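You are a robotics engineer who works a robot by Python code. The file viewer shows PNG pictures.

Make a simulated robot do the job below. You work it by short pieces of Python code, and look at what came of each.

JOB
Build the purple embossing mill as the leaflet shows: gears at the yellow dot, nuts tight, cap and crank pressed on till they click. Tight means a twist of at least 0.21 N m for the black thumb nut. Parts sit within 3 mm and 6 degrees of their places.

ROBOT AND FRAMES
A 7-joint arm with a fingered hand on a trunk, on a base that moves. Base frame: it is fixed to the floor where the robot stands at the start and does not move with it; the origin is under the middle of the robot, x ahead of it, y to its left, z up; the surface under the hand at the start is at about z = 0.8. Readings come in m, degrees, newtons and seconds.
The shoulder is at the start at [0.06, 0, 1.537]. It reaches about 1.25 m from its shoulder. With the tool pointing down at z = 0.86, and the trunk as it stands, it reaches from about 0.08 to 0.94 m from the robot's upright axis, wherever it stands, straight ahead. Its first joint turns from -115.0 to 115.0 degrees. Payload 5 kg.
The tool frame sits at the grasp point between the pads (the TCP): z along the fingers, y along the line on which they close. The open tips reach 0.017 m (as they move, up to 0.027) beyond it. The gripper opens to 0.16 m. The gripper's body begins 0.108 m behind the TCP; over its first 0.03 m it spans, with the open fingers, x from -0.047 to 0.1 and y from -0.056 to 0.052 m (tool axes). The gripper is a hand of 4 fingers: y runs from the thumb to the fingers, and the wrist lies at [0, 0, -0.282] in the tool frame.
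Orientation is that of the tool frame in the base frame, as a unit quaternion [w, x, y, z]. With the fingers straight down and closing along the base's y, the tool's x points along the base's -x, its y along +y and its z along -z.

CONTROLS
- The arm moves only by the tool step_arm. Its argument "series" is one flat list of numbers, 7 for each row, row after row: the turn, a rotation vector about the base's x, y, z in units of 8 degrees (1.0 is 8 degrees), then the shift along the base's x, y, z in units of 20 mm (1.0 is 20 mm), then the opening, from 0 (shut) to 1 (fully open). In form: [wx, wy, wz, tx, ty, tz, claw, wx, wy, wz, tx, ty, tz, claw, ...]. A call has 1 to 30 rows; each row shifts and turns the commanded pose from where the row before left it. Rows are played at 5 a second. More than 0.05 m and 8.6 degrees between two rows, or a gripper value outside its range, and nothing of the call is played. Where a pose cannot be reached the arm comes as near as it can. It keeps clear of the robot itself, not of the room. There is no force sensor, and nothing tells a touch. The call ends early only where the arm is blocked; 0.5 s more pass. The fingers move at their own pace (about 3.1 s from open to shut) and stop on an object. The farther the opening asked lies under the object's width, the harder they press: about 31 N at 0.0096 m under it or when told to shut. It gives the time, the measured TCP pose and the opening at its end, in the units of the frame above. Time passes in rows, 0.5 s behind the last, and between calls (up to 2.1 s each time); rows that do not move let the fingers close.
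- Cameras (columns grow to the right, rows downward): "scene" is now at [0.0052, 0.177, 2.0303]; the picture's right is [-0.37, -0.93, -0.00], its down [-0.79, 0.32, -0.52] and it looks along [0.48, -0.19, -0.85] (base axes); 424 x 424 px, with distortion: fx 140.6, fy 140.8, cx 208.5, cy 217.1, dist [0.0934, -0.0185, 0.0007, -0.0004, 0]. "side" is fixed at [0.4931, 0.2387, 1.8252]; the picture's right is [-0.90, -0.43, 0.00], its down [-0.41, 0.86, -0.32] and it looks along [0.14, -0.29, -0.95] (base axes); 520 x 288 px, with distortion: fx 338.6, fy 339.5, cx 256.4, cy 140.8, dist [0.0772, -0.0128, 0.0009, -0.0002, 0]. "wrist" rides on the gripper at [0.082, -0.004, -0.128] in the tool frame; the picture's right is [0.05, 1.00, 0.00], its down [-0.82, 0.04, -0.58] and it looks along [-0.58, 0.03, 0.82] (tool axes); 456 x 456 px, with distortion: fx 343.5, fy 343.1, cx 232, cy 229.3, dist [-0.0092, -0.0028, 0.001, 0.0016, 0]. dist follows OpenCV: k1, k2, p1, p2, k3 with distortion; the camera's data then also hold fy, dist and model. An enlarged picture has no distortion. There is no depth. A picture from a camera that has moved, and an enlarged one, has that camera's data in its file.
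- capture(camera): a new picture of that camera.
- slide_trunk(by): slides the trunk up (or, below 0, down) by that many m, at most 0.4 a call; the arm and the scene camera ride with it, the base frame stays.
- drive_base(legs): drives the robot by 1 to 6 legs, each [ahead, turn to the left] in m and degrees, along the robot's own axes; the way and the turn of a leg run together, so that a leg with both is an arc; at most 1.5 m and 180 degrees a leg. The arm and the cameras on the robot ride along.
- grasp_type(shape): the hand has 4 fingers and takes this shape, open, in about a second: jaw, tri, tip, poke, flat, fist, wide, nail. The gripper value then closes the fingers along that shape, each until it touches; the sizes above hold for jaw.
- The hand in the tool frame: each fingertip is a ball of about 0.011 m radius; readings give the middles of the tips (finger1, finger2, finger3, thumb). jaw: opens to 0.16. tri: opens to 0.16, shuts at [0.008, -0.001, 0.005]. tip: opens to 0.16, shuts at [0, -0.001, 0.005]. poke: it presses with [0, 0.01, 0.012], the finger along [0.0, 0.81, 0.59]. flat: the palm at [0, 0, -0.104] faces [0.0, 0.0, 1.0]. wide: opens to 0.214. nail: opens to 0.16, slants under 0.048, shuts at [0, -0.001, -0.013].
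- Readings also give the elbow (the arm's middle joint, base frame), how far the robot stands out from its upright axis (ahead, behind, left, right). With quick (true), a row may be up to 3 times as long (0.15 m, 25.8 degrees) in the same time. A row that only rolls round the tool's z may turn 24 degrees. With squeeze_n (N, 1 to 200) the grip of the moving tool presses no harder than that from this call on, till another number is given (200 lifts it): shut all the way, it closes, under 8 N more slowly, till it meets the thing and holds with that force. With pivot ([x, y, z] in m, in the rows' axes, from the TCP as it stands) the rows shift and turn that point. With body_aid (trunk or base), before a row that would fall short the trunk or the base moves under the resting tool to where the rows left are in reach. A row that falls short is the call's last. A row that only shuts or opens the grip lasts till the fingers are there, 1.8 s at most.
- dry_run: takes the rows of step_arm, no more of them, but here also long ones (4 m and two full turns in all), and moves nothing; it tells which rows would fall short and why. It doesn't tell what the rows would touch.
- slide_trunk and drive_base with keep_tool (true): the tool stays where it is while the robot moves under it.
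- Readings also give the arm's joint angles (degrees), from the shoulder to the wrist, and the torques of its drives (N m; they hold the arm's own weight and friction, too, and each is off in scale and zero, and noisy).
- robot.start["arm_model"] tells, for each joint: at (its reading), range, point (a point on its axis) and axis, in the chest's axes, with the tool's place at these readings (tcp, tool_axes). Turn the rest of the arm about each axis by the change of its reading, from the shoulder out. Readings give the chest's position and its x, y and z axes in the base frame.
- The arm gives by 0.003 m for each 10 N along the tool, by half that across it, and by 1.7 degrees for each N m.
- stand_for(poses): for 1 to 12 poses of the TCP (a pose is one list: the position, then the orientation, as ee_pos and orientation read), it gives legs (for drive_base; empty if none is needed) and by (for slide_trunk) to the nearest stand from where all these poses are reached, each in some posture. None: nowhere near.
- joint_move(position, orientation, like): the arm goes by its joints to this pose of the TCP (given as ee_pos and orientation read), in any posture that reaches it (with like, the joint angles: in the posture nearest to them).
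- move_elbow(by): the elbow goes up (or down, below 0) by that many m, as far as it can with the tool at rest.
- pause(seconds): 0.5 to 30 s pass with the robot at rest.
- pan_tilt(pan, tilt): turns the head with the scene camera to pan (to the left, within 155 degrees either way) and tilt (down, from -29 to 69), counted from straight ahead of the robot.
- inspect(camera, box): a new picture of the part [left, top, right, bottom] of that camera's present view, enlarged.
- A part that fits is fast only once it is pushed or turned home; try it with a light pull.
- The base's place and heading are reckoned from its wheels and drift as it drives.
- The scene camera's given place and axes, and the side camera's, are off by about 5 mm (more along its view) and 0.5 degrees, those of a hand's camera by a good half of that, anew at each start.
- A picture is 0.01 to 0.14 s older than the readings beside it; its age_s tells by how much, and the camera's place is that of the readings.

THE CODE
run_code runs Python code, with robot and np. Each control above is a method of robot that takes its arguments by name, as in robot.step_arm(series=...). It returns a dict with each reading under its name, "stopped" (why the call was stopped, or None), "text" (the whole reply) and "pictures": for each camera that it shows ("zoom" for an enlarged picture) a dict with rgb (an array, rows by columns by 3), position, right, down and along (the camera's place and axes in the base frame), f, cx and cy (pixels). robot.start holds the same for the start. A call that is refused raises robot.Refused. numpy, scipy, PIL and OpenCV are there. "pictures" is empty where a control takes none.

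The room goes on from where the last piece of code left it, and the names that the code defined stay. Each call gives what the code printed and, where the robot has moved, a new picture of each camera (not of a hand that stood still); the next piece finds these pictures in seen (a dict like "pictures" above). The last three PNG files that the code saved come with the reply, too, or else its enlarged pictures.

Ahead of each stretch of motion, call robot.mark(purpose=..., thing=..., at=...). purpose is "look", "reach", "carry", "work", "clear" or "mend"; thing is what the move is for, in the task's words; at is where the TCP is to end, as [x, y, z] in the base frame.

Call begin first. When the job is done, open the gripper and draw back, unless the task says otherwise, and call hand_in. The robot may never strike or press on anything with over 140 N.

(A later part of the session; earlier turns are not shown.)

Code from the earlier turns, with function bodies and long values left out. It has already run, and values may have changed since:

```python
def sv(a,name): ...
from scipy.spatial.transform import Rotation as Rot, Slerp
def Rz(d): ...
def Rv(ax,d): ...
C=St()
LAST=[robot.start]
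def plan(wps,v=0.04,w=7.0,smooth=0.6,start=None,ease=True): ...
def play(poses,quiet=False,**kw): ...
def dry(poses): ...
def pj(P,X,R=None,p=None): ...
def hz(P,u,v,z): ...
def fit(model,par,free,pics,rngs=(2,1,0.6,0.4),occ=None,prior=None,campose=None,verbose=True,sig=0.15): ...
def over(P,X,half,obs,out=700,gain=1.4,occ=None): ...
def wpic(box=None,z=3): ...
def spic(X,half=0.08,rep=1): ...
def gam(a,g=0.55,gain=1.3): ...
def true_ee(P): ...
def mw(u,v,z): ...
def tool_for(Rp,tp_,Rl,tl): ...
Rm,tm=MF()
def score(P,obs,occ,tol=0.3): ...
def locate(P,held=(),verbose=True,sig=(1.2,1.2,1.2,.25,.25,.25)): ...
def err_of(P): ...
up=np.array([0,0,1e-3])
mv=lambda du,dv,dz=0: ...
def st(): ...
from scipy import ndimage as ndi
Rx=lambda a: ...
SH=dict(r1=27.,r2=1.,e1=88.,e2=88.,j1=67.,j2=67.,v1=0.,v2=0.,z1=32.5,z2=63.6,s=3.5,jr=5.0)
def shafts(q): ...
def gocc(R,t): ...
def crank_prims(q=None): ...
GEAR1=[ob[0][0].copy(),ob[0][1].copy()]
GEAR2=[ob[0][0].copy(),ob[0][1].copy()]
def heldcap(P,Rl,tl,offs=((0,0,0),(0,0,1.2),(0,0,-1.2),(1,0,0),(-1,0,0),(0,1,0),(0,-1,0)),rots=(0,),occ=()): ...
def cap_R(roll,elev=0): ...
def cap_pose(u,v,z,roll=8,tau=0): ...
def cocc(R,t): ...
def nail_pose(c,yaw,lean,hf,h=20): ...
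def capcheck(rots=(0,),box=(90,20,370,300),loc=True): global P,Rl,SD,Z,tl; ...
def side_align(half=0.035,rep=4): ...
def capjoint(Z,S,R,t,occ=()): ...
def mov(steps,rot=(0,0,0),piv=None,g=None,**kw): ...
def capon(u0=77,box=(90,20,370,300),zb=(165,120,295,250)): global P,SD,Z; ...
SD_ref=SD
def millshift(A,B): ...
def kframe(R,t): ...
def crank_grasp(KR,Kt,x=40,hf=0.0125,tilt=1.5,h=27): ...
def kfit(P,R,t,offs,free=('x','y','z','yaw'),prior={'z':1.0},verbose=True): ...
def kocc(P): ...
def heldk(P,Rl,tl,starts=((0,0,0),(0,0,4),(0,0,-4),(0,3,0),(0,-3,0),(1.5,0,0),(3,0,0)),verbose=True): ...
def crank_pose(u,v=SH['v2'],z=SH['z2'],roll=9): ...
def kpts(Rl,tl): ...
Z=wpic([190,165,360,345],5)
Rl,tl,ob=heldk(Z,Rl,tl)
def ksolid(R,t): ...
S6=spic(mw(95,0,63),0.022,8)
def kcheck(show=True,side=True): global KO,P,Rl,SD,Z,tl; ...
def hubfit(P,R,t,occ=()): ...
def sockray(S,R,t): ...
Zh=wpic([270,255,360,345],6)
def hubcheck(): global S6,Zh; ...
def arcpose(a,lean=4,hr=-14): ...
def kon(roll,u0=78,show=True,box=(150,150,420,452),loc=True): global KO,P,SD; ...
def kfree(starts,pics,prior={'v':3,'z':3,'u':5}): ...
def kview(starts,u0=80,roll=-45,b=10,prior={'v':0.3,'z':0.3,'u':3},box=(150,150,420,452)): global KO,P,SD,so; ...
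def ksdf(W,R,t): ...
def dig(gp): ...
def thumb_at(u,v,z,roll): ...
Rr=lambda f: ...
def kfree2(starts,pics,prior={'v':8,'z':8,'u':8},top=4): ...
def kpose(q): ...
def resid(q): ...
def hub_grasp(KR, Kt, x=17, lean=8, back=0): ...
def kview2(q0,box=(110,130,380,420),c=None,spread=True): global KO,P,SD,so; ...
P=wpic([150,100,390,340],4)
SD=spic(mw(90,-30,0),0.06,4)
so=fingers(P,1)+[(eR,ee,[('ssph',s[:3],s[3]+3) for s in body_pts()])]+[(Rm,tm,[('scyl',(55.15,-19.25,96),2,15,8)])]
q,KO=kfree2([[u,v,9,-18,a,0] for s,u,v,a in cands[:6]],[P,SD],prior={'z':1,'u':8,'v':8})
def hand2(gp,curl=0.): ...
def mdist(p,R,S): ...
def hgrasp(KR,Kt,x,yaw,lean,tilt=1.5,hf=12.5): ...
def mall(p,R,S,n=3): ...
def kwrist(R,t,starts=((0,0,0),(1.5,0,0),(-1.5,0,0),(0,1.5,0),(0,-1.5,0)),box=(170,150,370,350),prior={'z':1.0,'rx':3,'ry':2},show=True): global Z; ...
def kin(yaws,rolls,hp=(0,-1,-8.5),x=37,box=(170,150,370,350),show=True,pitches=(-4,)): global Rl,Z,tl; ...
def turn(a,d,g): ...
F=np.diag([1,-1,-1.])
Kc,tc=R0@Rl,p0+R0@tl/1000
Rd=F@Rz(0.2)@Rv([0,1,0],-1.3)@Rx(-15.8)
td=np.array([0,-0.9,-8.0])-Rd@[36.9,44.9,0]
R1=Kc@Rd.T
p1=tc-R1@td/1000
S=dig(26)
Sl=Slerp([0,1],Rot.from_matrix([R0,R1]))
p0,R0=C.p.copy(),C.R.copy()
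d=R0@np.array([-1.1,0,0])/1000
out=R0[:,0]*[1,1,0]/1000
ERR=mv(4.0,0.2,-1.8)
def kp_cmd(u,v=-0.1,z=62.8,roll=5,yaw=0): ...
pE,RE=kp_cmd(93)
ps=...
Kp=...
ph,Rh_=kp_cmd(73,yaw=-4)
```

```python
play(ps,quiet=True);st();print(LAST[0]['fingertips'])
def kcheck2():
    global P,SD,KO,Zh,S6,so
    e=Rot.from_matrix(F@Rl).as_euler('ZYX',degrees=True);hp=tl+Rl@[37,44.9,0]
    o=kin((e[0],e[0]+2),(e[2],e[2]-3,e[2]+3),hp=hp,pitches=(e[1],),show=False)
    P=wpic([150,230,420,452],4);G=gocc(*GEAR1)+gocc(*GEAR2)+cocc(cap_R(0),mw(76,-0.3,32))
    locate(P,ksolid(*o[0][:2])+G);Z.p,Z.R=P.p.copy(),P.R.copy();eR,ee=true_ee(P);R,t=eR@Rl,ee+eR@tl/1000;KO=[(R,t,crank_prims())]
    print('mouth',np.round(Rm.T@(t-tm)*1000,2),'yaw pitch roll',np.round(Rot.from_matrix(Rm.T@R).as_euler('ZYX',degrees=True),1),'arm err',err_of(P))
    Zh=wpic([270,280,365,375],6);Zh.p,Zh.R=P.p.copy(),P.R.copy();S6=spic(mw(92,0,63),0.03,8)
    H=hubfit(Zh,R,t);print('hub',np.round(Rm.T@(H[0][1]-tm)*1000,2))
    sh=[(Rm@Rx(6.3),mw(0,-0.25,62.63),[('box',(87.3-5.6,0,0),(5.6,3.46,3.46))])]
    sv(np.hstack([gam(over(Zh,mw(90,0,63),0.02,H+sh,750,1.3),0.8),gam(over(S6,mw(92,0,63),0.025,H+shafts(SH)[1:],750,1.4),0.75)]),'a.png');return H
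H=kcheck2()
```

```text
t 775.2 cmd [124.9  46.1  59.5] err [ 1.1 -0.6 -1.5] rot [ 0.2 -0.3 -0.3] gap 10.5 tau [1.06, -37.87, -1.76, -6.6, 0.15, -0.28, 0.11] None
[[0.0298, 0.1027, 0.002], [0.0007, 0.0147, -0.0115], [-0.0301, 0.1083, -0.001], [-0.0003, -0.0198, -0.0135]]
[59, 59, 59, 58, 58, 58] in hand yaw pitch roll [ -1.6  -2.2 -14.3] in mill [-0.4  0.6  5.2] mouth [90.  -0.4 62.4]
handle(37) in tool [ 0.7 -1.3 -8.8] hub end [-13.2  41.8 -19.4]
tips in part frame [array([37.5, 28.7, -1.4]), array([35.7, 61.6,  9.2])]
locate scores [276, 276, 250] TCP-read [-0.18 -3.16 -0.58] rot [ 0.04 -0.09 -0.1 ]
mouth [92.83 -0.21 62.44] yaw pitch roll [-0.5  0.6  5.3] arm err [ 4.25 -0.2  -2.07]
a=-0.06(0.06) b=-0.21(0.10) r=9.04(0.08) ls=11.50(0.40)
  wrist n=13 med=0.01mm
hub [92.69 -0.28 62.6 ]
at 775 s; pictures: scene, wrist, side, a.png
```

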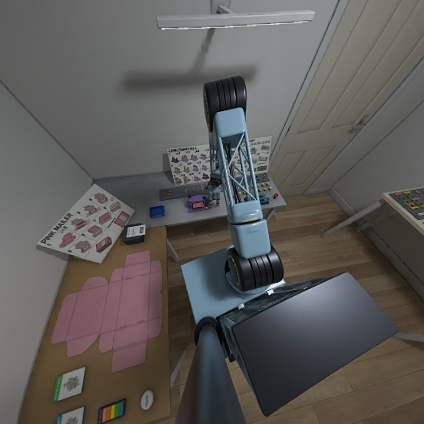

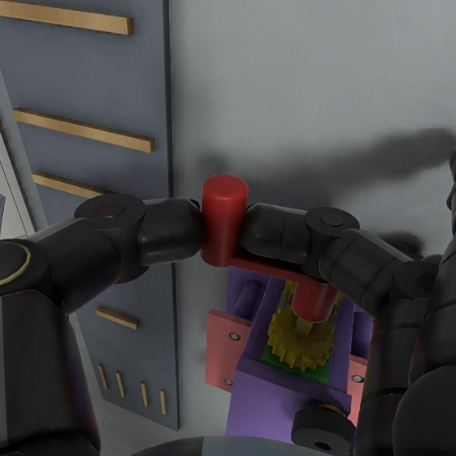

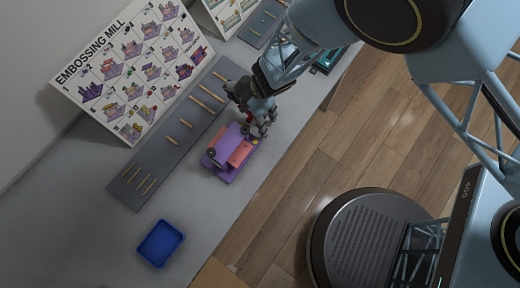

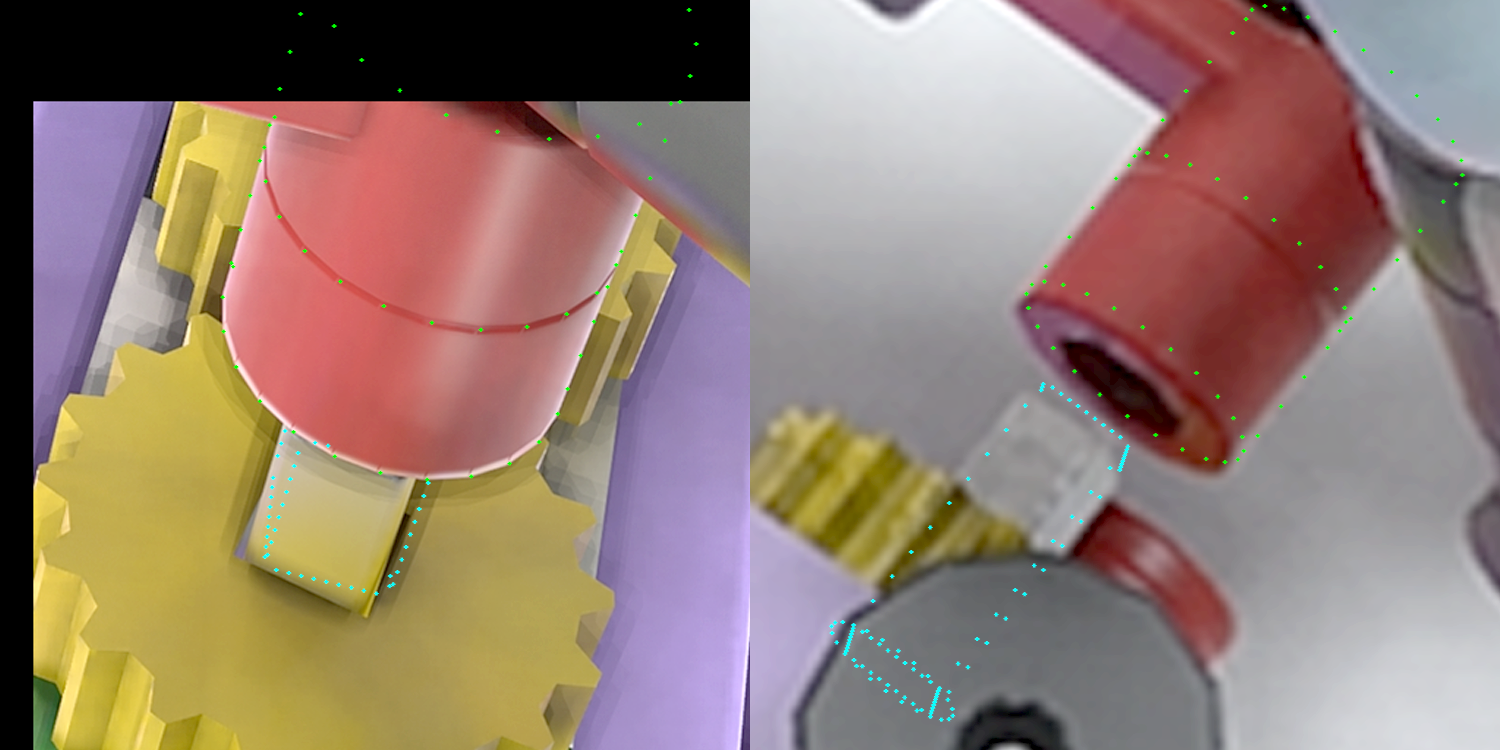

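```python
R,t=KO[0][:2];th=H[0][1];d=(th-P.p)/np.linalg.norm(th-P.p);print('ray',np.round(Rm.T@d,2))
def sockray2(S,t):
    im=S.rgb[...,0].astype(float);c=pj(S,t)[0];yy,xx=np.mgrid[:im.shape[0],:im.shape[1]];px=S.f/np.linalg.norm(t-S.p)/1000
    near=np.hypot(xx-c[0],yy-c[1])<6.2*px;lo=np.percentile(im[near],5);lab,n=ndi.label(near&(im<lo*1.9))
    k=np.argmax(ndi.sum(near,lab,range(1,n+1)))+1;m=ndi.binary_fill_holes(lab==k);cy,cx=ndi.center_of_mass(m);return cx,cy,m.sum()/px**2
cx,cy,ar=sockray2(S6,th-mv(1,0,0));print('socket area',round(ar,1))
for s in(0,1,2):
    X=th+d*s/1000;Y=hz(S6,cx,cy,X[2]);print(s,np.round(Rm.T@(X-tm)*1000,2),np.round(Rm.T@(Y-tm)*1000,2))
res=[]
for r in(-25,-18,-12,-6,0):
    m=lambda q:[(Rm@Rx(q['r']),mw(0,q['v'],62.63),[('box',((q['f']+86.8)/2,0,0),((86.8-q['f'])/2,3.46,3.46))])]
    q=fit(m,dict(r=r,v=0.3,f=75.4),['r','v','f'],[Zh],rngs=(1.2,0.7,0.4,0.3),occ=ksolid(R,th),verbose=False);res.append((score(Zh,m(q),ksolid(R,th)),q,m(q)))
res.sort(key=lambda a:-a[0]);print([(round(s),{n:round(float(x),2) for n,x in q.items()}) for s,q,_ in res[:3]]);sh=res[0][2]
H2=[(R,th+d*1.2/1000,H[0][2])]
sv(np.hstack([gam(over(Zh,mw(86,0,63),0.016,H+sh,750,1.3),0.8),gam(over(S6,mw(88,0,63),0.02,H2+sh,750,1.4),0.75)]),'a.png')
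```

```text
ray [-0.74 -0.04 -0.68]
socket area 18.3
0 [92.69 -0.28 62.6 ] [91.3  0.  62.6]
1 [91.95 -0.32 61.92] [91.51  0.17 61.92]
2 [91.21 -0.37 61.25] [91.72  0.35 61.25]
[(35, {'r': -6.24, 'v': -0.18, 'f': 74.92}), (35, {'r': -6.24, 'v': -0.18, 'f': 74.92}), (35, {'r': -6.15, 'v': -0.19, 'f': 74.92})]
at 775 s; pictures: a.png
```

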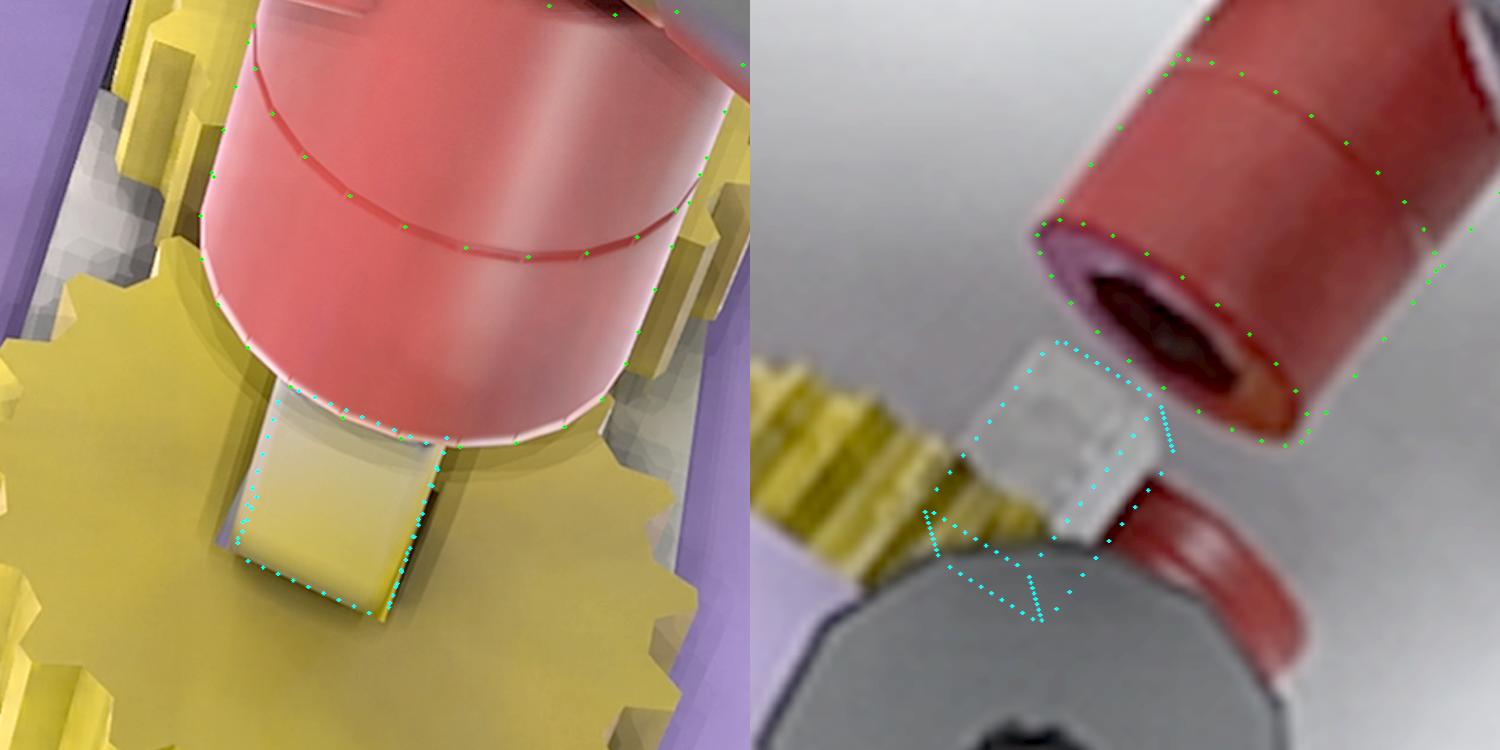

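```python
mov([(-0.4,0.1,0.4),(-1.0,0.2,0.8),(-1.7,0.3,1.0),(-2.3,0.3,1.0)],rot=(-9,-0.4,0.3));st();print(LAST[0]['fingertips'])
H=kcheck2()
def cross():
    R,t=KO[0][:2];th=H[0][1];d=(th-P.p)/np.linalg.norm(th-P.p)
    res=[]
    for r in(-10,-6,-2):
        m=lambda q:[(Rm@Rx(q['r']),mw(0,q['v'],62.63),[('box',((q['f']+86.8)/2,0,0),((86.8-q['f'])/2,3.46,3.46))])]
        q=fit(m,dict(r=r,v=0.1,f=75.2),['r','v','f'],[Zh],rngs=(1.0,0.6,0.4,0.3),occ=ksolid(R,th),verbose=False);res.append((score(Zh,m(q),ksolid(R,th)),q,m(q)))
    res.sort(key=lambda a:-a[0]);print([(round(s),{n:round(float(x),2) for n,x in q.items()}) for s,q,_ in res[:2]]);sh=res[0][2]
    best=[]
    for s in np.arange(-2,3.1,0.25):
        for dv in(0,0.3,0.6):best.append((score(S6,[(R,th+d*s/1000+mv(0,dv,0),[('cyl',(5.75,0,0),0,9.0,5.75)])],[(Rm,tm,[('scyl',(55.15,-19.25,96),2,15,8),('sbox',(76,0,62.6),(11,4,4))])]),s,dv))
    best.sort(reverse=True);s=best[0][1];print([tuple(np.round(b,2).tolist()) for b in best[:4]],'mouth',np.round(Rm.T@(th+d*s/1000-tm)*1000,2))
    sv(np.hstack([gam(over(Zh,mw(86,0,63),0.016,H+sh,750,1.3),0.8),gam(over(S6,mw(88,0,63),0.02,[(R,th+d*s/1000,H[0][2])]+sh,750,1.4),0.75)]),'a.png')
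cross()
```

```text
t 776.8 cmd [122.5  45.3  53.6] err [ 2.2 -0.7 -2. ] rot [ 0.3  0.  -0.6] gap 10.5 tau [1.08, -39.16, 7.88, -6.56, 0.0, -0.39, 0.15] None
[[0.0298, 0.1027, 0.002], [0.0007, 0.0147, -0.0115], [-0.0301, 0.1083, -0.001], [-0.0003, -0.0198, -0.0135]]
[60, 60, 60, 60, 60, 59] in hand yaw pitch roll [ -1.6  -1.9 -14.4] in mill [-0.2  0.3 -4.1] mouth [89.5  0.4 63.5]
handle(37) in tool [ 0.6 -1.2 -8.6] hub end [-13.2  41.9 -19.3]
tips in part frame [array([37.6, 28.7, -1.1]), array([35.7, 61.6,  9.4])]
locate scores [282, 282, 281] TCP-read [ 0.61 -2.85 -0.06] rot [-0.05 -0.36 -0.23]
mouth [90.99  0.81 63.27] yaw pitch roll [-0.5  0.3 -3.8] arm err [ 4.94  0.41 -2.09]
a=-0.01(0.06) b=-0.09(0.10) r=9.02(0.08) ls=11.50(0.40)
  wrist n=13 med=0.01mm
hub [90.93  0.79 63.34]
[(28, {'r': -11.06, 'v': 0.19, 'f': 75.0}), (28, {'r': -11.06, 'v': 0.19, 'f': 75.0})]
[(30.22, 1.0, 0.3), (27.4, 1.25, 0.3), (26.79, 1.0, 0.0), (26.32, 1.0, 0.6)] mouth [90.2   0.64 62.67]
at 777 s; pictures: scene, wrist, side, a.png
```

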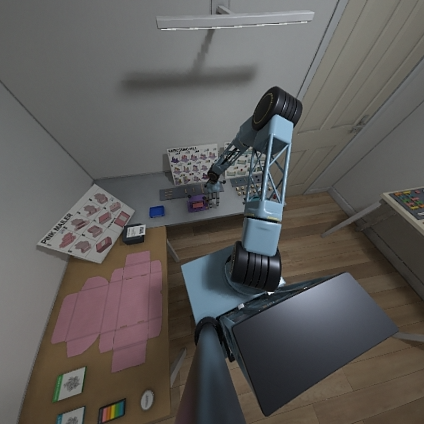

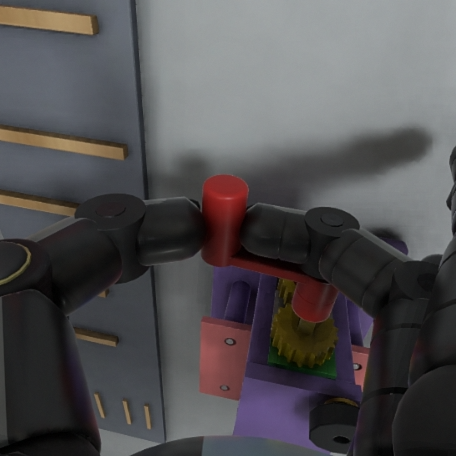

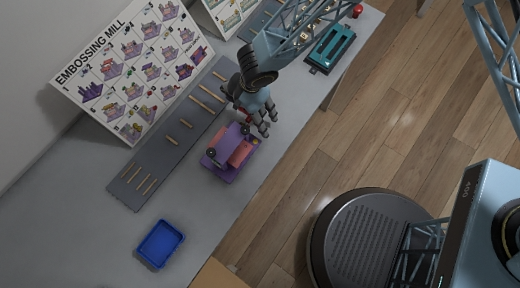

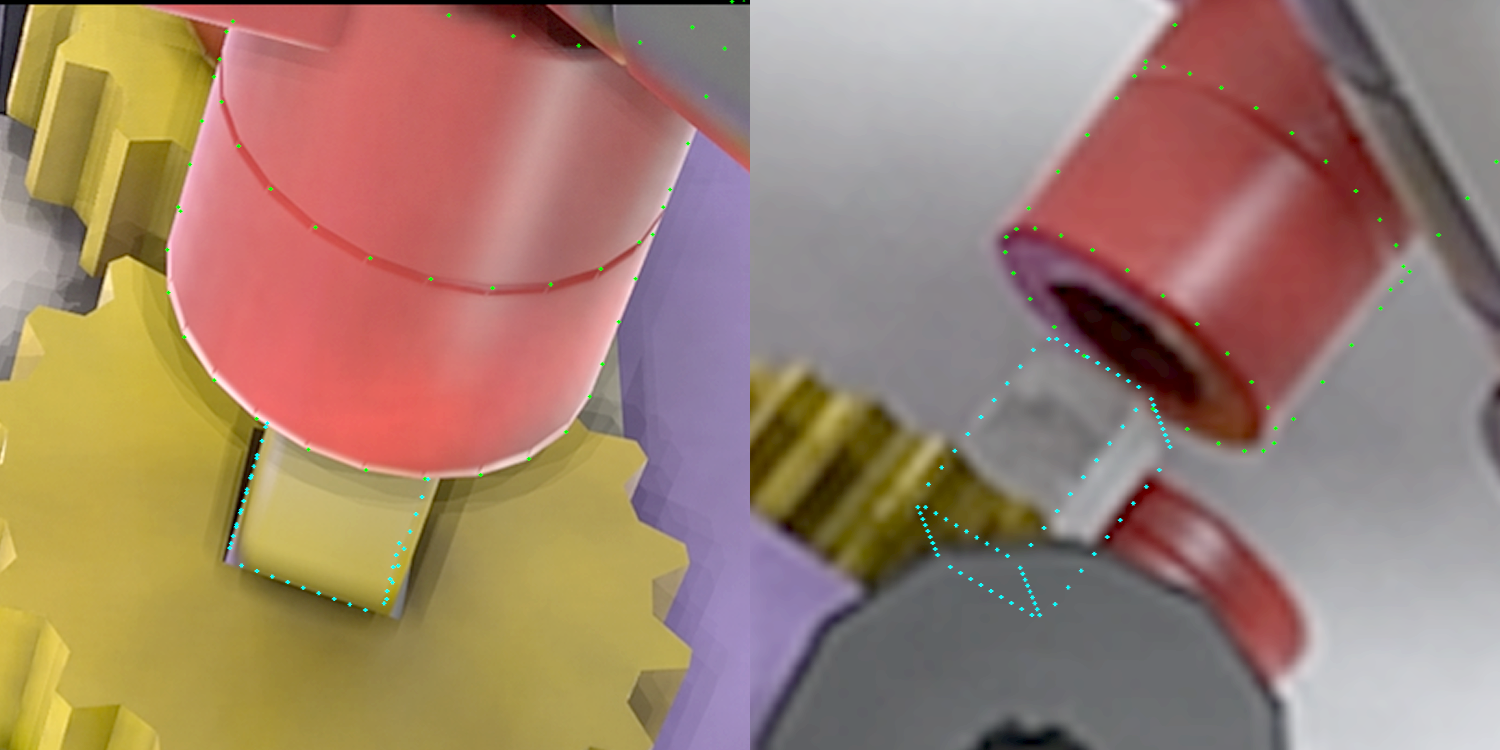

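```python
mov([(-1.4,-0.45,0),(-3.2,-0.55,0),(-5.0,-0.55,0),(-6.2,-0.55,0)]);st();print(LAST[0]['fingertips'])
H=kcheck2()
```

```text
t 777.8 cmd [116.3  44.7  53.6] err [ 2.2 -0.8 -0.9] rot [ 0.3  0.  -0.6] gap 10.5 tau [0.39, -40.01, 7.33, -7.03, -0.12, -0.1, 0.32] None
[[0.0306, 0.1007, 0.0016], [0.0007, 0.0147, -0.0115], [-0.0301, 0.1083, -0.001], [-0.0003, -0.0198, -0.0135]]
[62, 62, 62, 62, 62, 62] in hand yaw pitch roll [ -1.6  -1.5 -14.7] in mill [-0.2  0.8 -4.3] mouth [82.1  0.6 64.1]
handle(37) in tool [ 0.5 -1.3 -8.4] hub end [-13.3  41.8 -19.5]
tips in part frame [array([37.7, 28.7, -1.1]), array([35.8, 61.5,  9.6])]
locate scores [268, 267, 267] TCP-read [ 0.88 -2.23 -0.95] rot [-0.11 -0.2  -0.23]
mouth [84.04  0.33 63.86] yaw pitch roll [-0.4  0.7 -4.1] arm err [ 4.21  0.44 -1.89]
a=-0.02(0.06) b=-0.02(0.10) r=9.03(0.08) ls=11.50(0.40)
  wrist n=14 med=0.02mm
hub [84.03  0.31 63.88]
at 778 s; pictures: scene, wrist, side, a.png
```

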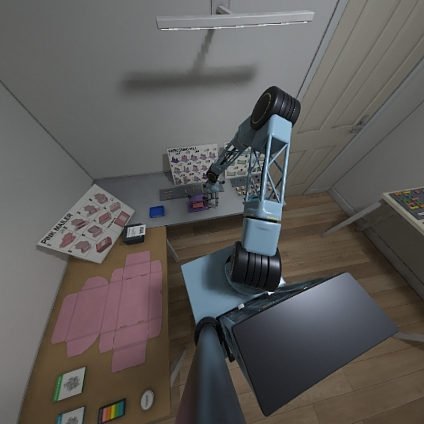

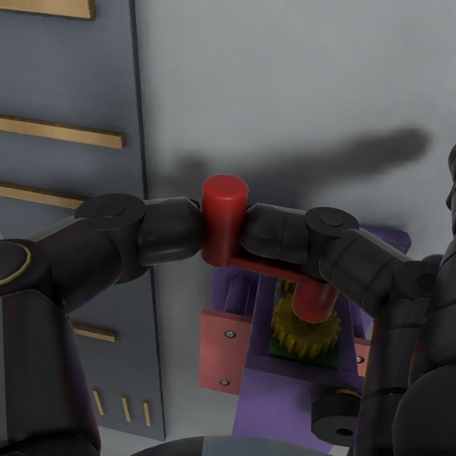

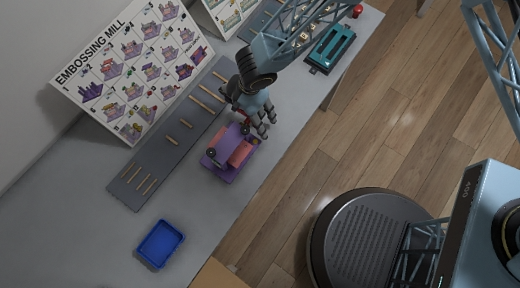

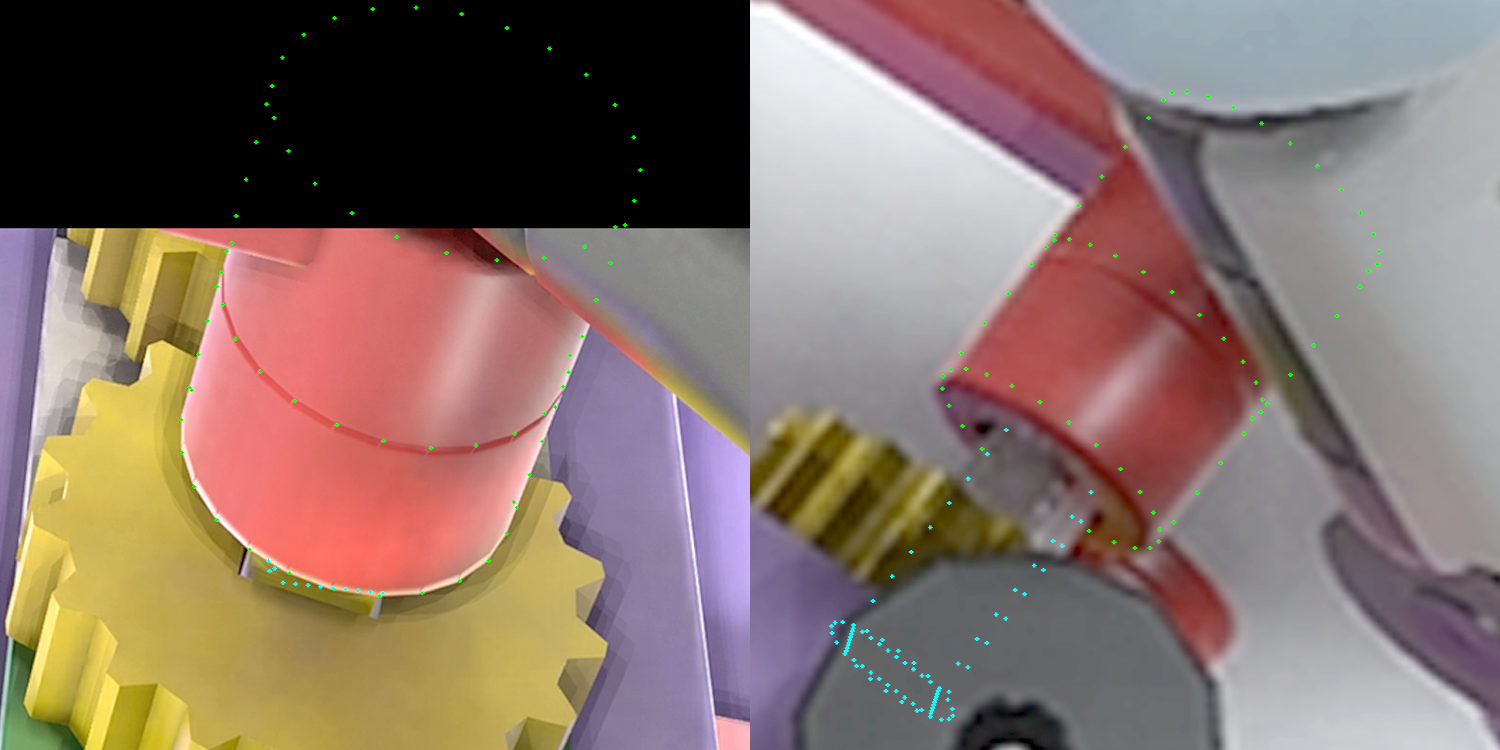

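```python
mov([(-2,-0.05,-0.2),(-4.2,-0.1,-0.4),(-6.2,-0.1,-0.4),(-7.4,-0.1,-0.4)]);st();print(LAST[0]['fingertips'])
H=kcheck2()
```

```text
t 778.9 cmd [108.9  44.6  53.2] err [ 1.9 -0.4 -1.7] rot [ 0.3  0.  -0.6] gap 10.5 tau [0.96, -39.45, 8.82, -7.14, 0.17, -0.38, 0.29] None
[[0.0301, 0.0939, 0.0044], [0.0007, 0.0147, -0.0115], [-0.0301, 0.1083, -0.001], [-0.0003, -0.0198, -0.0135]]
[60, 60, 60, 60, 60, 60] in hand yaw pitch roll [ -1.1  -0.9 -15.4] in mill [ 0.4  1.2 -5. ] mouth [74.9  0.2 62.5]
handle(37) in tool [ 0.5 -1.3 -8.4] hub end [-12.9  41.7 -20.2]
tips in part frame [array([37.6, 28.6, -1.3]), array([35.9, 61.3,  9.8])]
locate scores [250, 249, 249] TCP-read [ 0.5  -2.47 -0.8 ] rot [-0.05 -0.22 -0.14]
mouth [77.15  0.02 63.73] yaw pitch roll [ 0.2  1.2 -4.8] arm err [ 4.24  0.52 -2.54]
a=-0.03(0.06) b=-0.02(0.10) r=9.02(0.08) ls=11.50(0.40)
  wrist n=14 med=0.02mm
hub [77.14 -0.01 63.74]
at 779 s; pictures: scene, wrist, side, a.png
```

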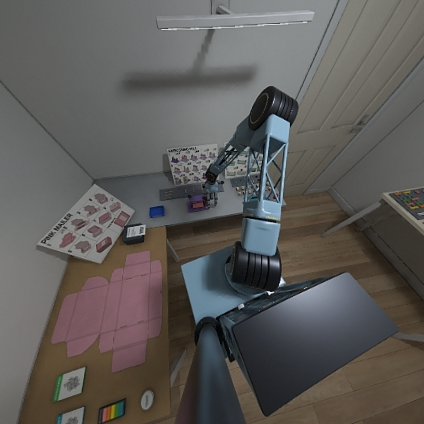

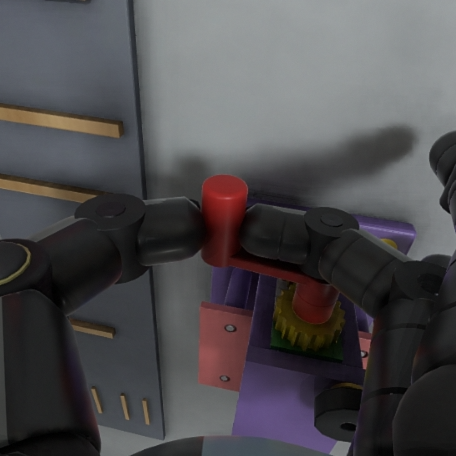

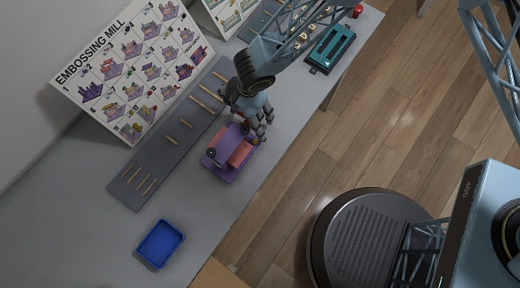

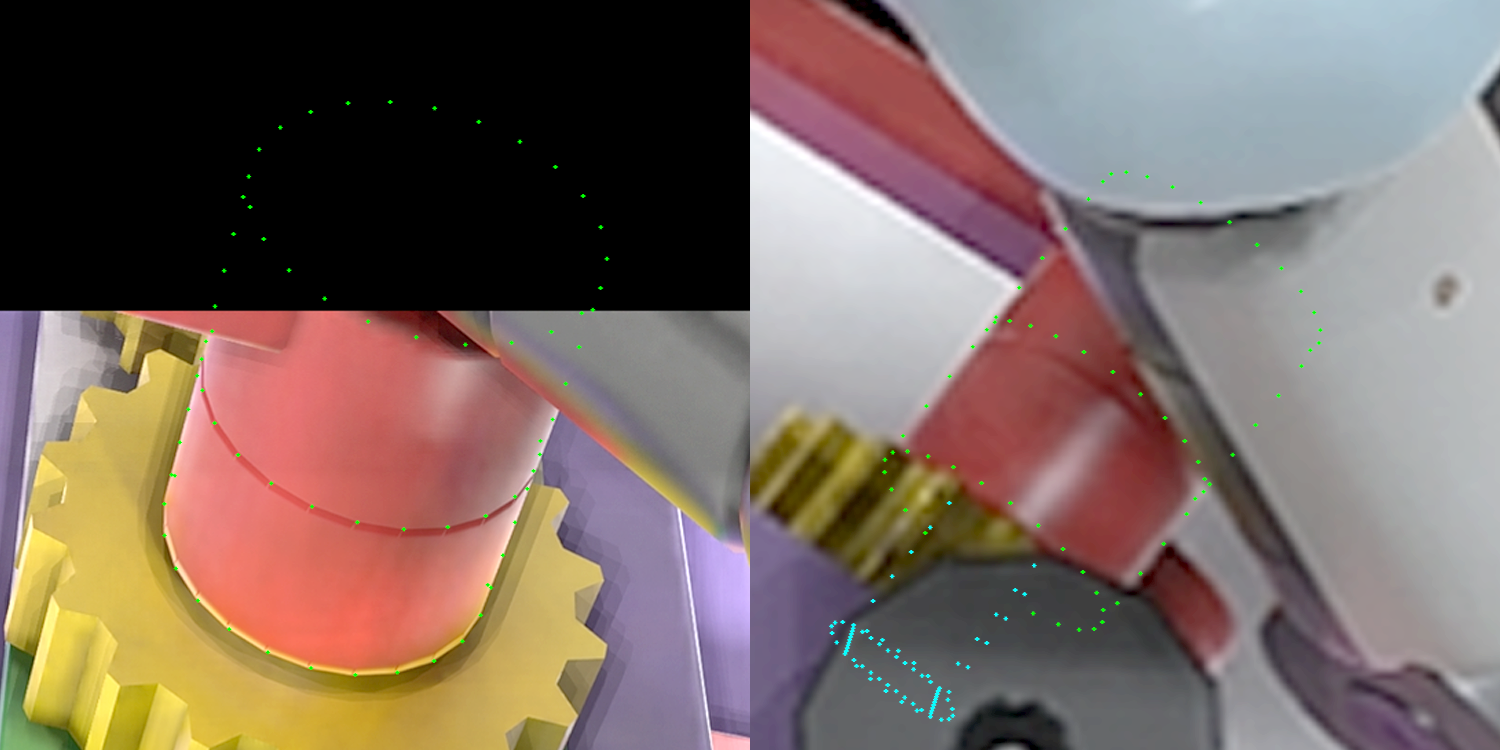

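```python
robot.mark(purpose='work',thing='red crank (press it on till it clicks)',at=[float(x) for x in C.p+mv(-9,0,0)])
PV=C.p+C.R@np.array([0,-1,-11])/1000
mov([(-0.5,0,0.2),(-1.1,0,0.3),(-1.6,0,0.4),(-2.0,0,0.4)],rot=(0,0,-3.3),piv=PV);st();print(LAST[0]['fingertips'])
H=kcheck2();eR,ee=true_ee(P);print(mall(ee,eR,hand2(11,0.6)))
```

```text
t 779.9 cmd [106.9  44.6  53.6] err [ 4.3 -0.4 -3.2] rot [0.4 0.  0.1] gap 10.5 tau [-1.81, -39.91, 9.87, -6.83, 0.35, -1.35, 0.44] None
[[0.0301, 0.0939, 0.0044], [0.0007, 0.0147, -0.0115], [-0.0301, 0.1083, -0.001], [-0.0003, -0.0198, -0.0135]]
[58, 58, 58, 58, 58, 42] in hand yaw pitch roll [  1.3  -2.  -15.5] in mill [-0.  -0.2 -5. ] mouth [74.5 -0.1 63.8]
handle(37) in tool [ 0.5 -1.4 -8.7] hub end [-11.2  42.1 -20.2]
tips in part frame [array([36.9, 28.6, -1.6]), array([36.8, 61.3,  9.6])]
locate scores [231, 230, 213] TCP-read [ 0.59 -1.09  0.47] rot [ 0.   -0.22 -0.1 ]
mouth [75.93  0.08 63.21] yaw pitch roll [-0.1 -0.2 -4.8] arm err [ 5.32  0.34 -2.77]
a=-0.05(0.06) b=-0.05(0.10) r=9.05(0.08) ls=11.50(0.40)
  wrist n=14 med=0.01mm
hub [75.9   0.02 63.25]
[(2.6, 'nut', (-30, 64, -66)), (8.5, (0, 0, 84.1), (-30, 73, -54)), (11.6, (77, 0, 63.6), (0, 38, -25))]
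at 780 s; pictures: scene, wrist, side, a.png
```

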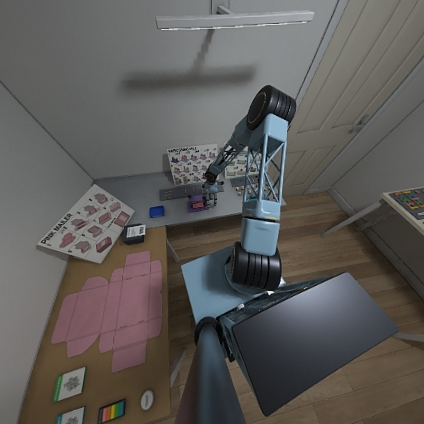

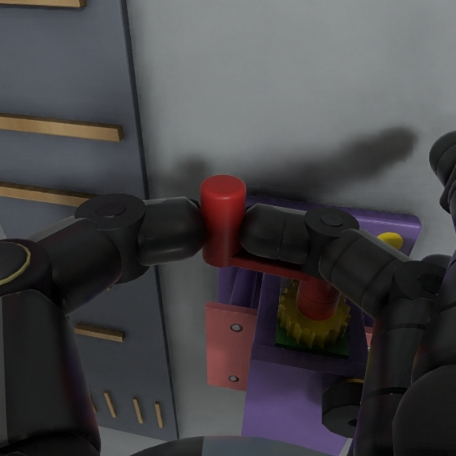

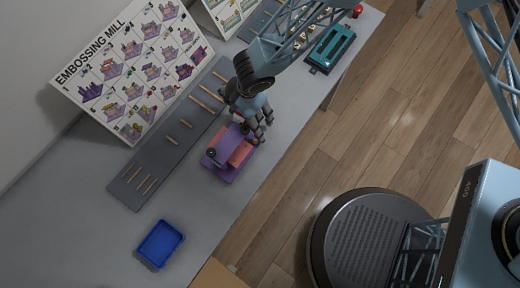

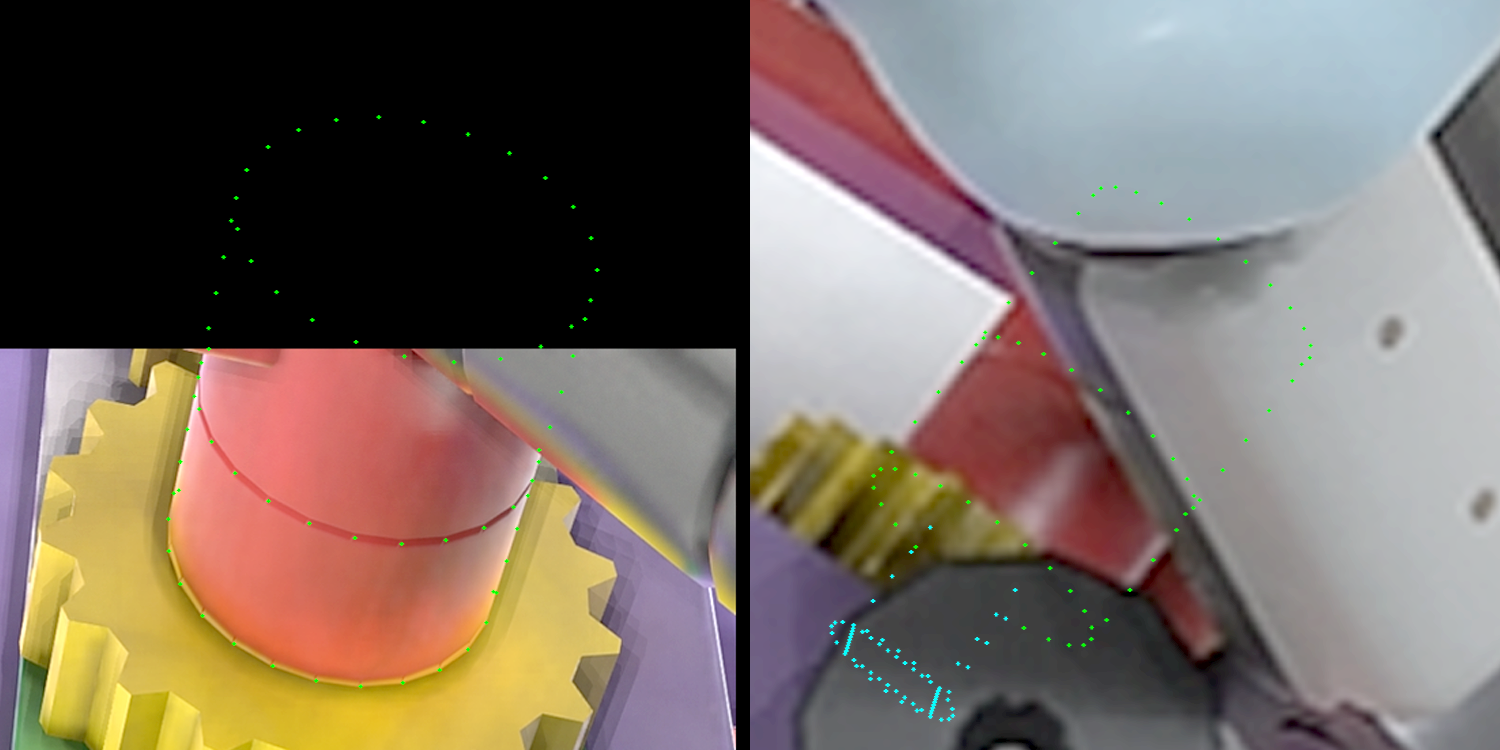

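```python
PV=C.p+C.R@np.array([-11,42,-20])/1000
mov([(-0.8,0,0),(-1.8,0,-0.2),(-3.2,0,-0.4),(-4.6,0,-0.5),(-5.6,0,-0.5)],rot=(0,0,-1.5),piv=PV,g=0.13);st();print(LAST[0]['fingertips'])
H=kcheck2();eR,ee=true_ee(P);print(mall(ee,eR,hand2(20,0)))
```

```text
t 781.4 cmd [102.5  44.3  53.1] err [ 7.3  0.6 -1.9] rot [ 0.3 -0.1  0.5] gap 19.0 tau [-7.12, -35.89, 14.89, -2.62, 1.51, -2.22, 0.7] None
[[0.0296, 0.0984, 0.0029], [0.0004, 0.019, -0.0124], [-0.03, 0.1103, -0.0032], [-0.0001, -0.024, -0.0138]]
[70, 70, 70, 69, 69, 69] in hand yaw pitch roll [  1.6  -0.6 -15.3] in mill [-0.6  1.2 -4.7] mouth [73.9 -1.6 63.3]
handle(37) in tool [ 0.5  1.1 -9.3] hub end [-10.7  44.7 -21. ]
tips in part frame [array([36.4, 26.8, -1.7]), array([37.2, 67.9, 10.9])]
locate scores [238, 238, 238] TCP-read [ 0.58 -2.66 -0.91] rot [-0.03 -0.19  0.03]
mouth [75.74 -1.32 63.43] yaw pitch roll [-0.5  1.2 -4.5] arm err [ 9.87  1.58 -2.85]
a=-0.01(0.06) b=-0.03(0.10) r=9.02(0.08) ls=11.50(0.40)
  wrist n=14 med=0.03mm
hub [75.72 -1.34 63.46]
[(4.8, 'nut', (-30, 72, -71)), (10.9, (77, 0, 63.6), (0, 42, -25)), (12.9, (0, 0, 84.1), (-30, 82, -60))]
at 781 s; pictures: scene, wrist, side, a.png
```

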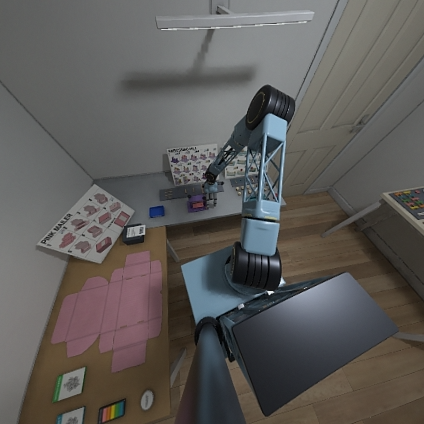

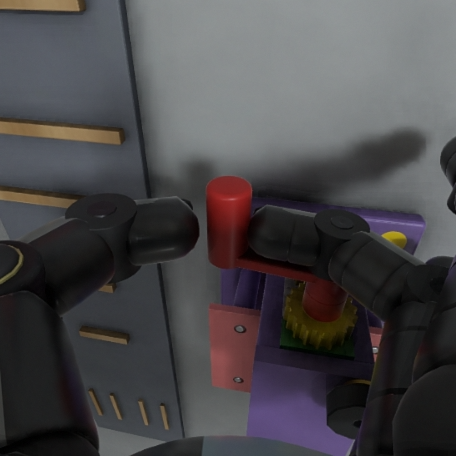

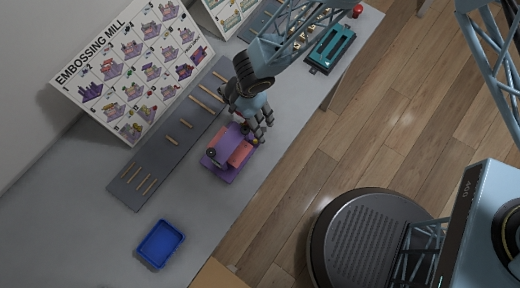

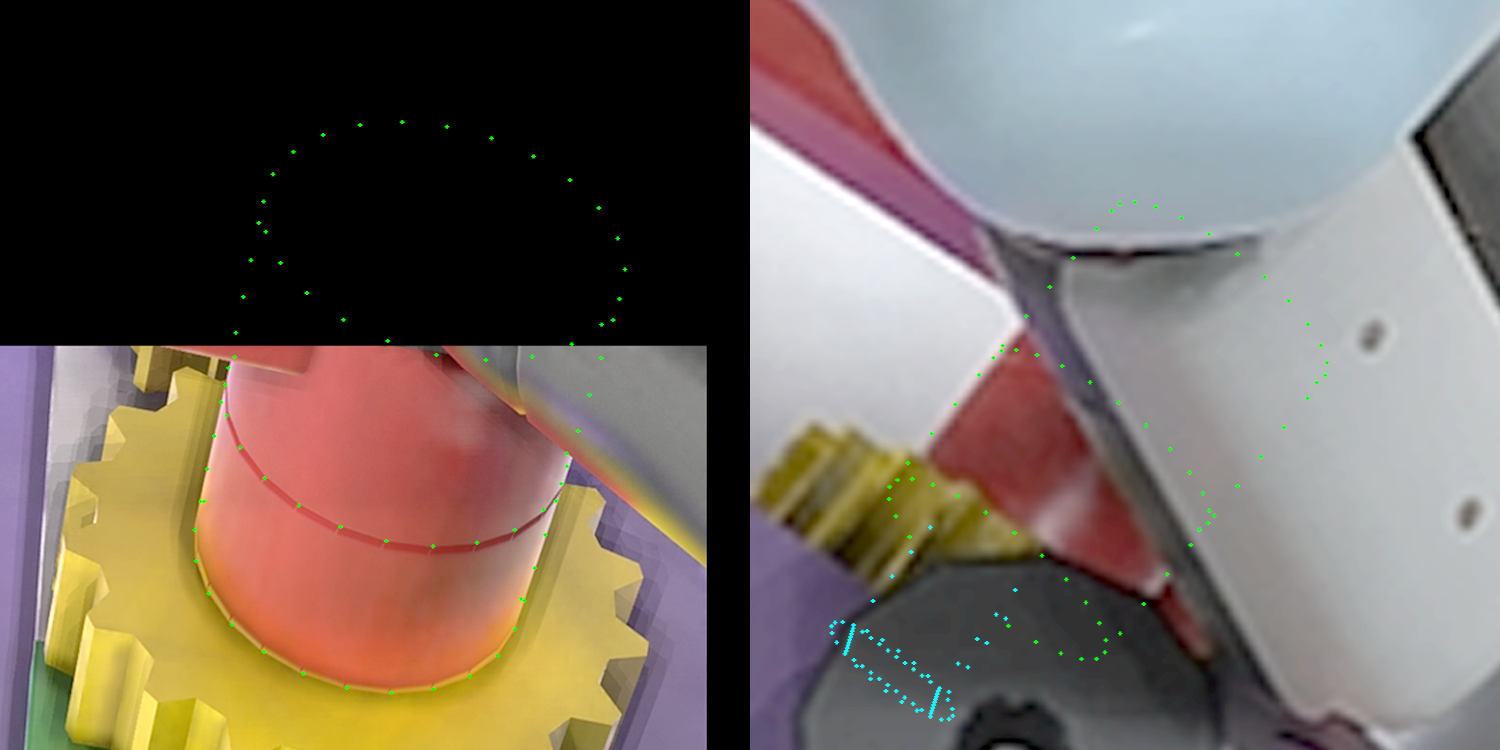

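```python
PV=C.p+C.R@np.array([-11,44,-21])/1000
mov([(-0.8,0.7,0.1),(-2.0,1.3,0.1),(-3.4,1.4,0.1),(-4.4,1.4,0.1)],rot=(0,0,-0.7),piv=PV);st();print(LAST[0]['fingertips'])
H=kcheck2();eR,ee=true_ee(P);print(mall(ee,eR,hand2(20,0.5)));millshift(SD_ref,spic(mw(88,0,32),0.035,3))
```

```text
t 782.6 cmd [98.7 45.5 53.2] err [11.  -0.1 -3.3] rot [ 0.3 -0.2  0.8] gap 20.1 tau [-11.73, -34.8, 20.43, -1.72, 2.02, -4.14, 1.11] None
[[0.0296, 0.0984, 0.0029], [0.0002, 0.0201, -0.0121], [-0.03, 0.1103, -0.0032], [-0.0001, -0.024, -0.0138]]
[67, 66, 66, 66, 66, 66] in hand yaw pitch roll [  2.2  -0.4 -15.7] in mill [-0.4  1.2 -5.1] mouth [73.7 -1.3 62.7]
handle(37) in tool [ 0.6  2.6 -8.5] hub end [-10.2  46.2 -20.5]
tips in part frame [array([36. , 27. , -1.2]), array([37.4, 69. , 12.3])]
locate scores [236, 236, 215] TCP-read [ 1.41 -2.9   1.18] rot [-0.05 -0.17 -0.05]
mouth [75.65 -1.24 63.43] yaw pitch roll [-0.5  1.2 -4.9] arm err [13.59  1.78 -2.15]
a=-0.01(0.06) b=-0.06(0.10) r=9.01(0.08) ls=11.50(0.40)
  wrist n=14 med=0.02mm
hub [75.61 -1.26 63.48]
[(0.2, 'nut', (-30, 66, -67)), (6.1, (0, 0, 84.1), (-30, 75, -55)), (10.2, (55.15, -19.25, 40), (-30, 75, -55))]
mill shift mm [-0.02  0.02]
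at 783 s; pictures: scene, wrist, side, a.png
```

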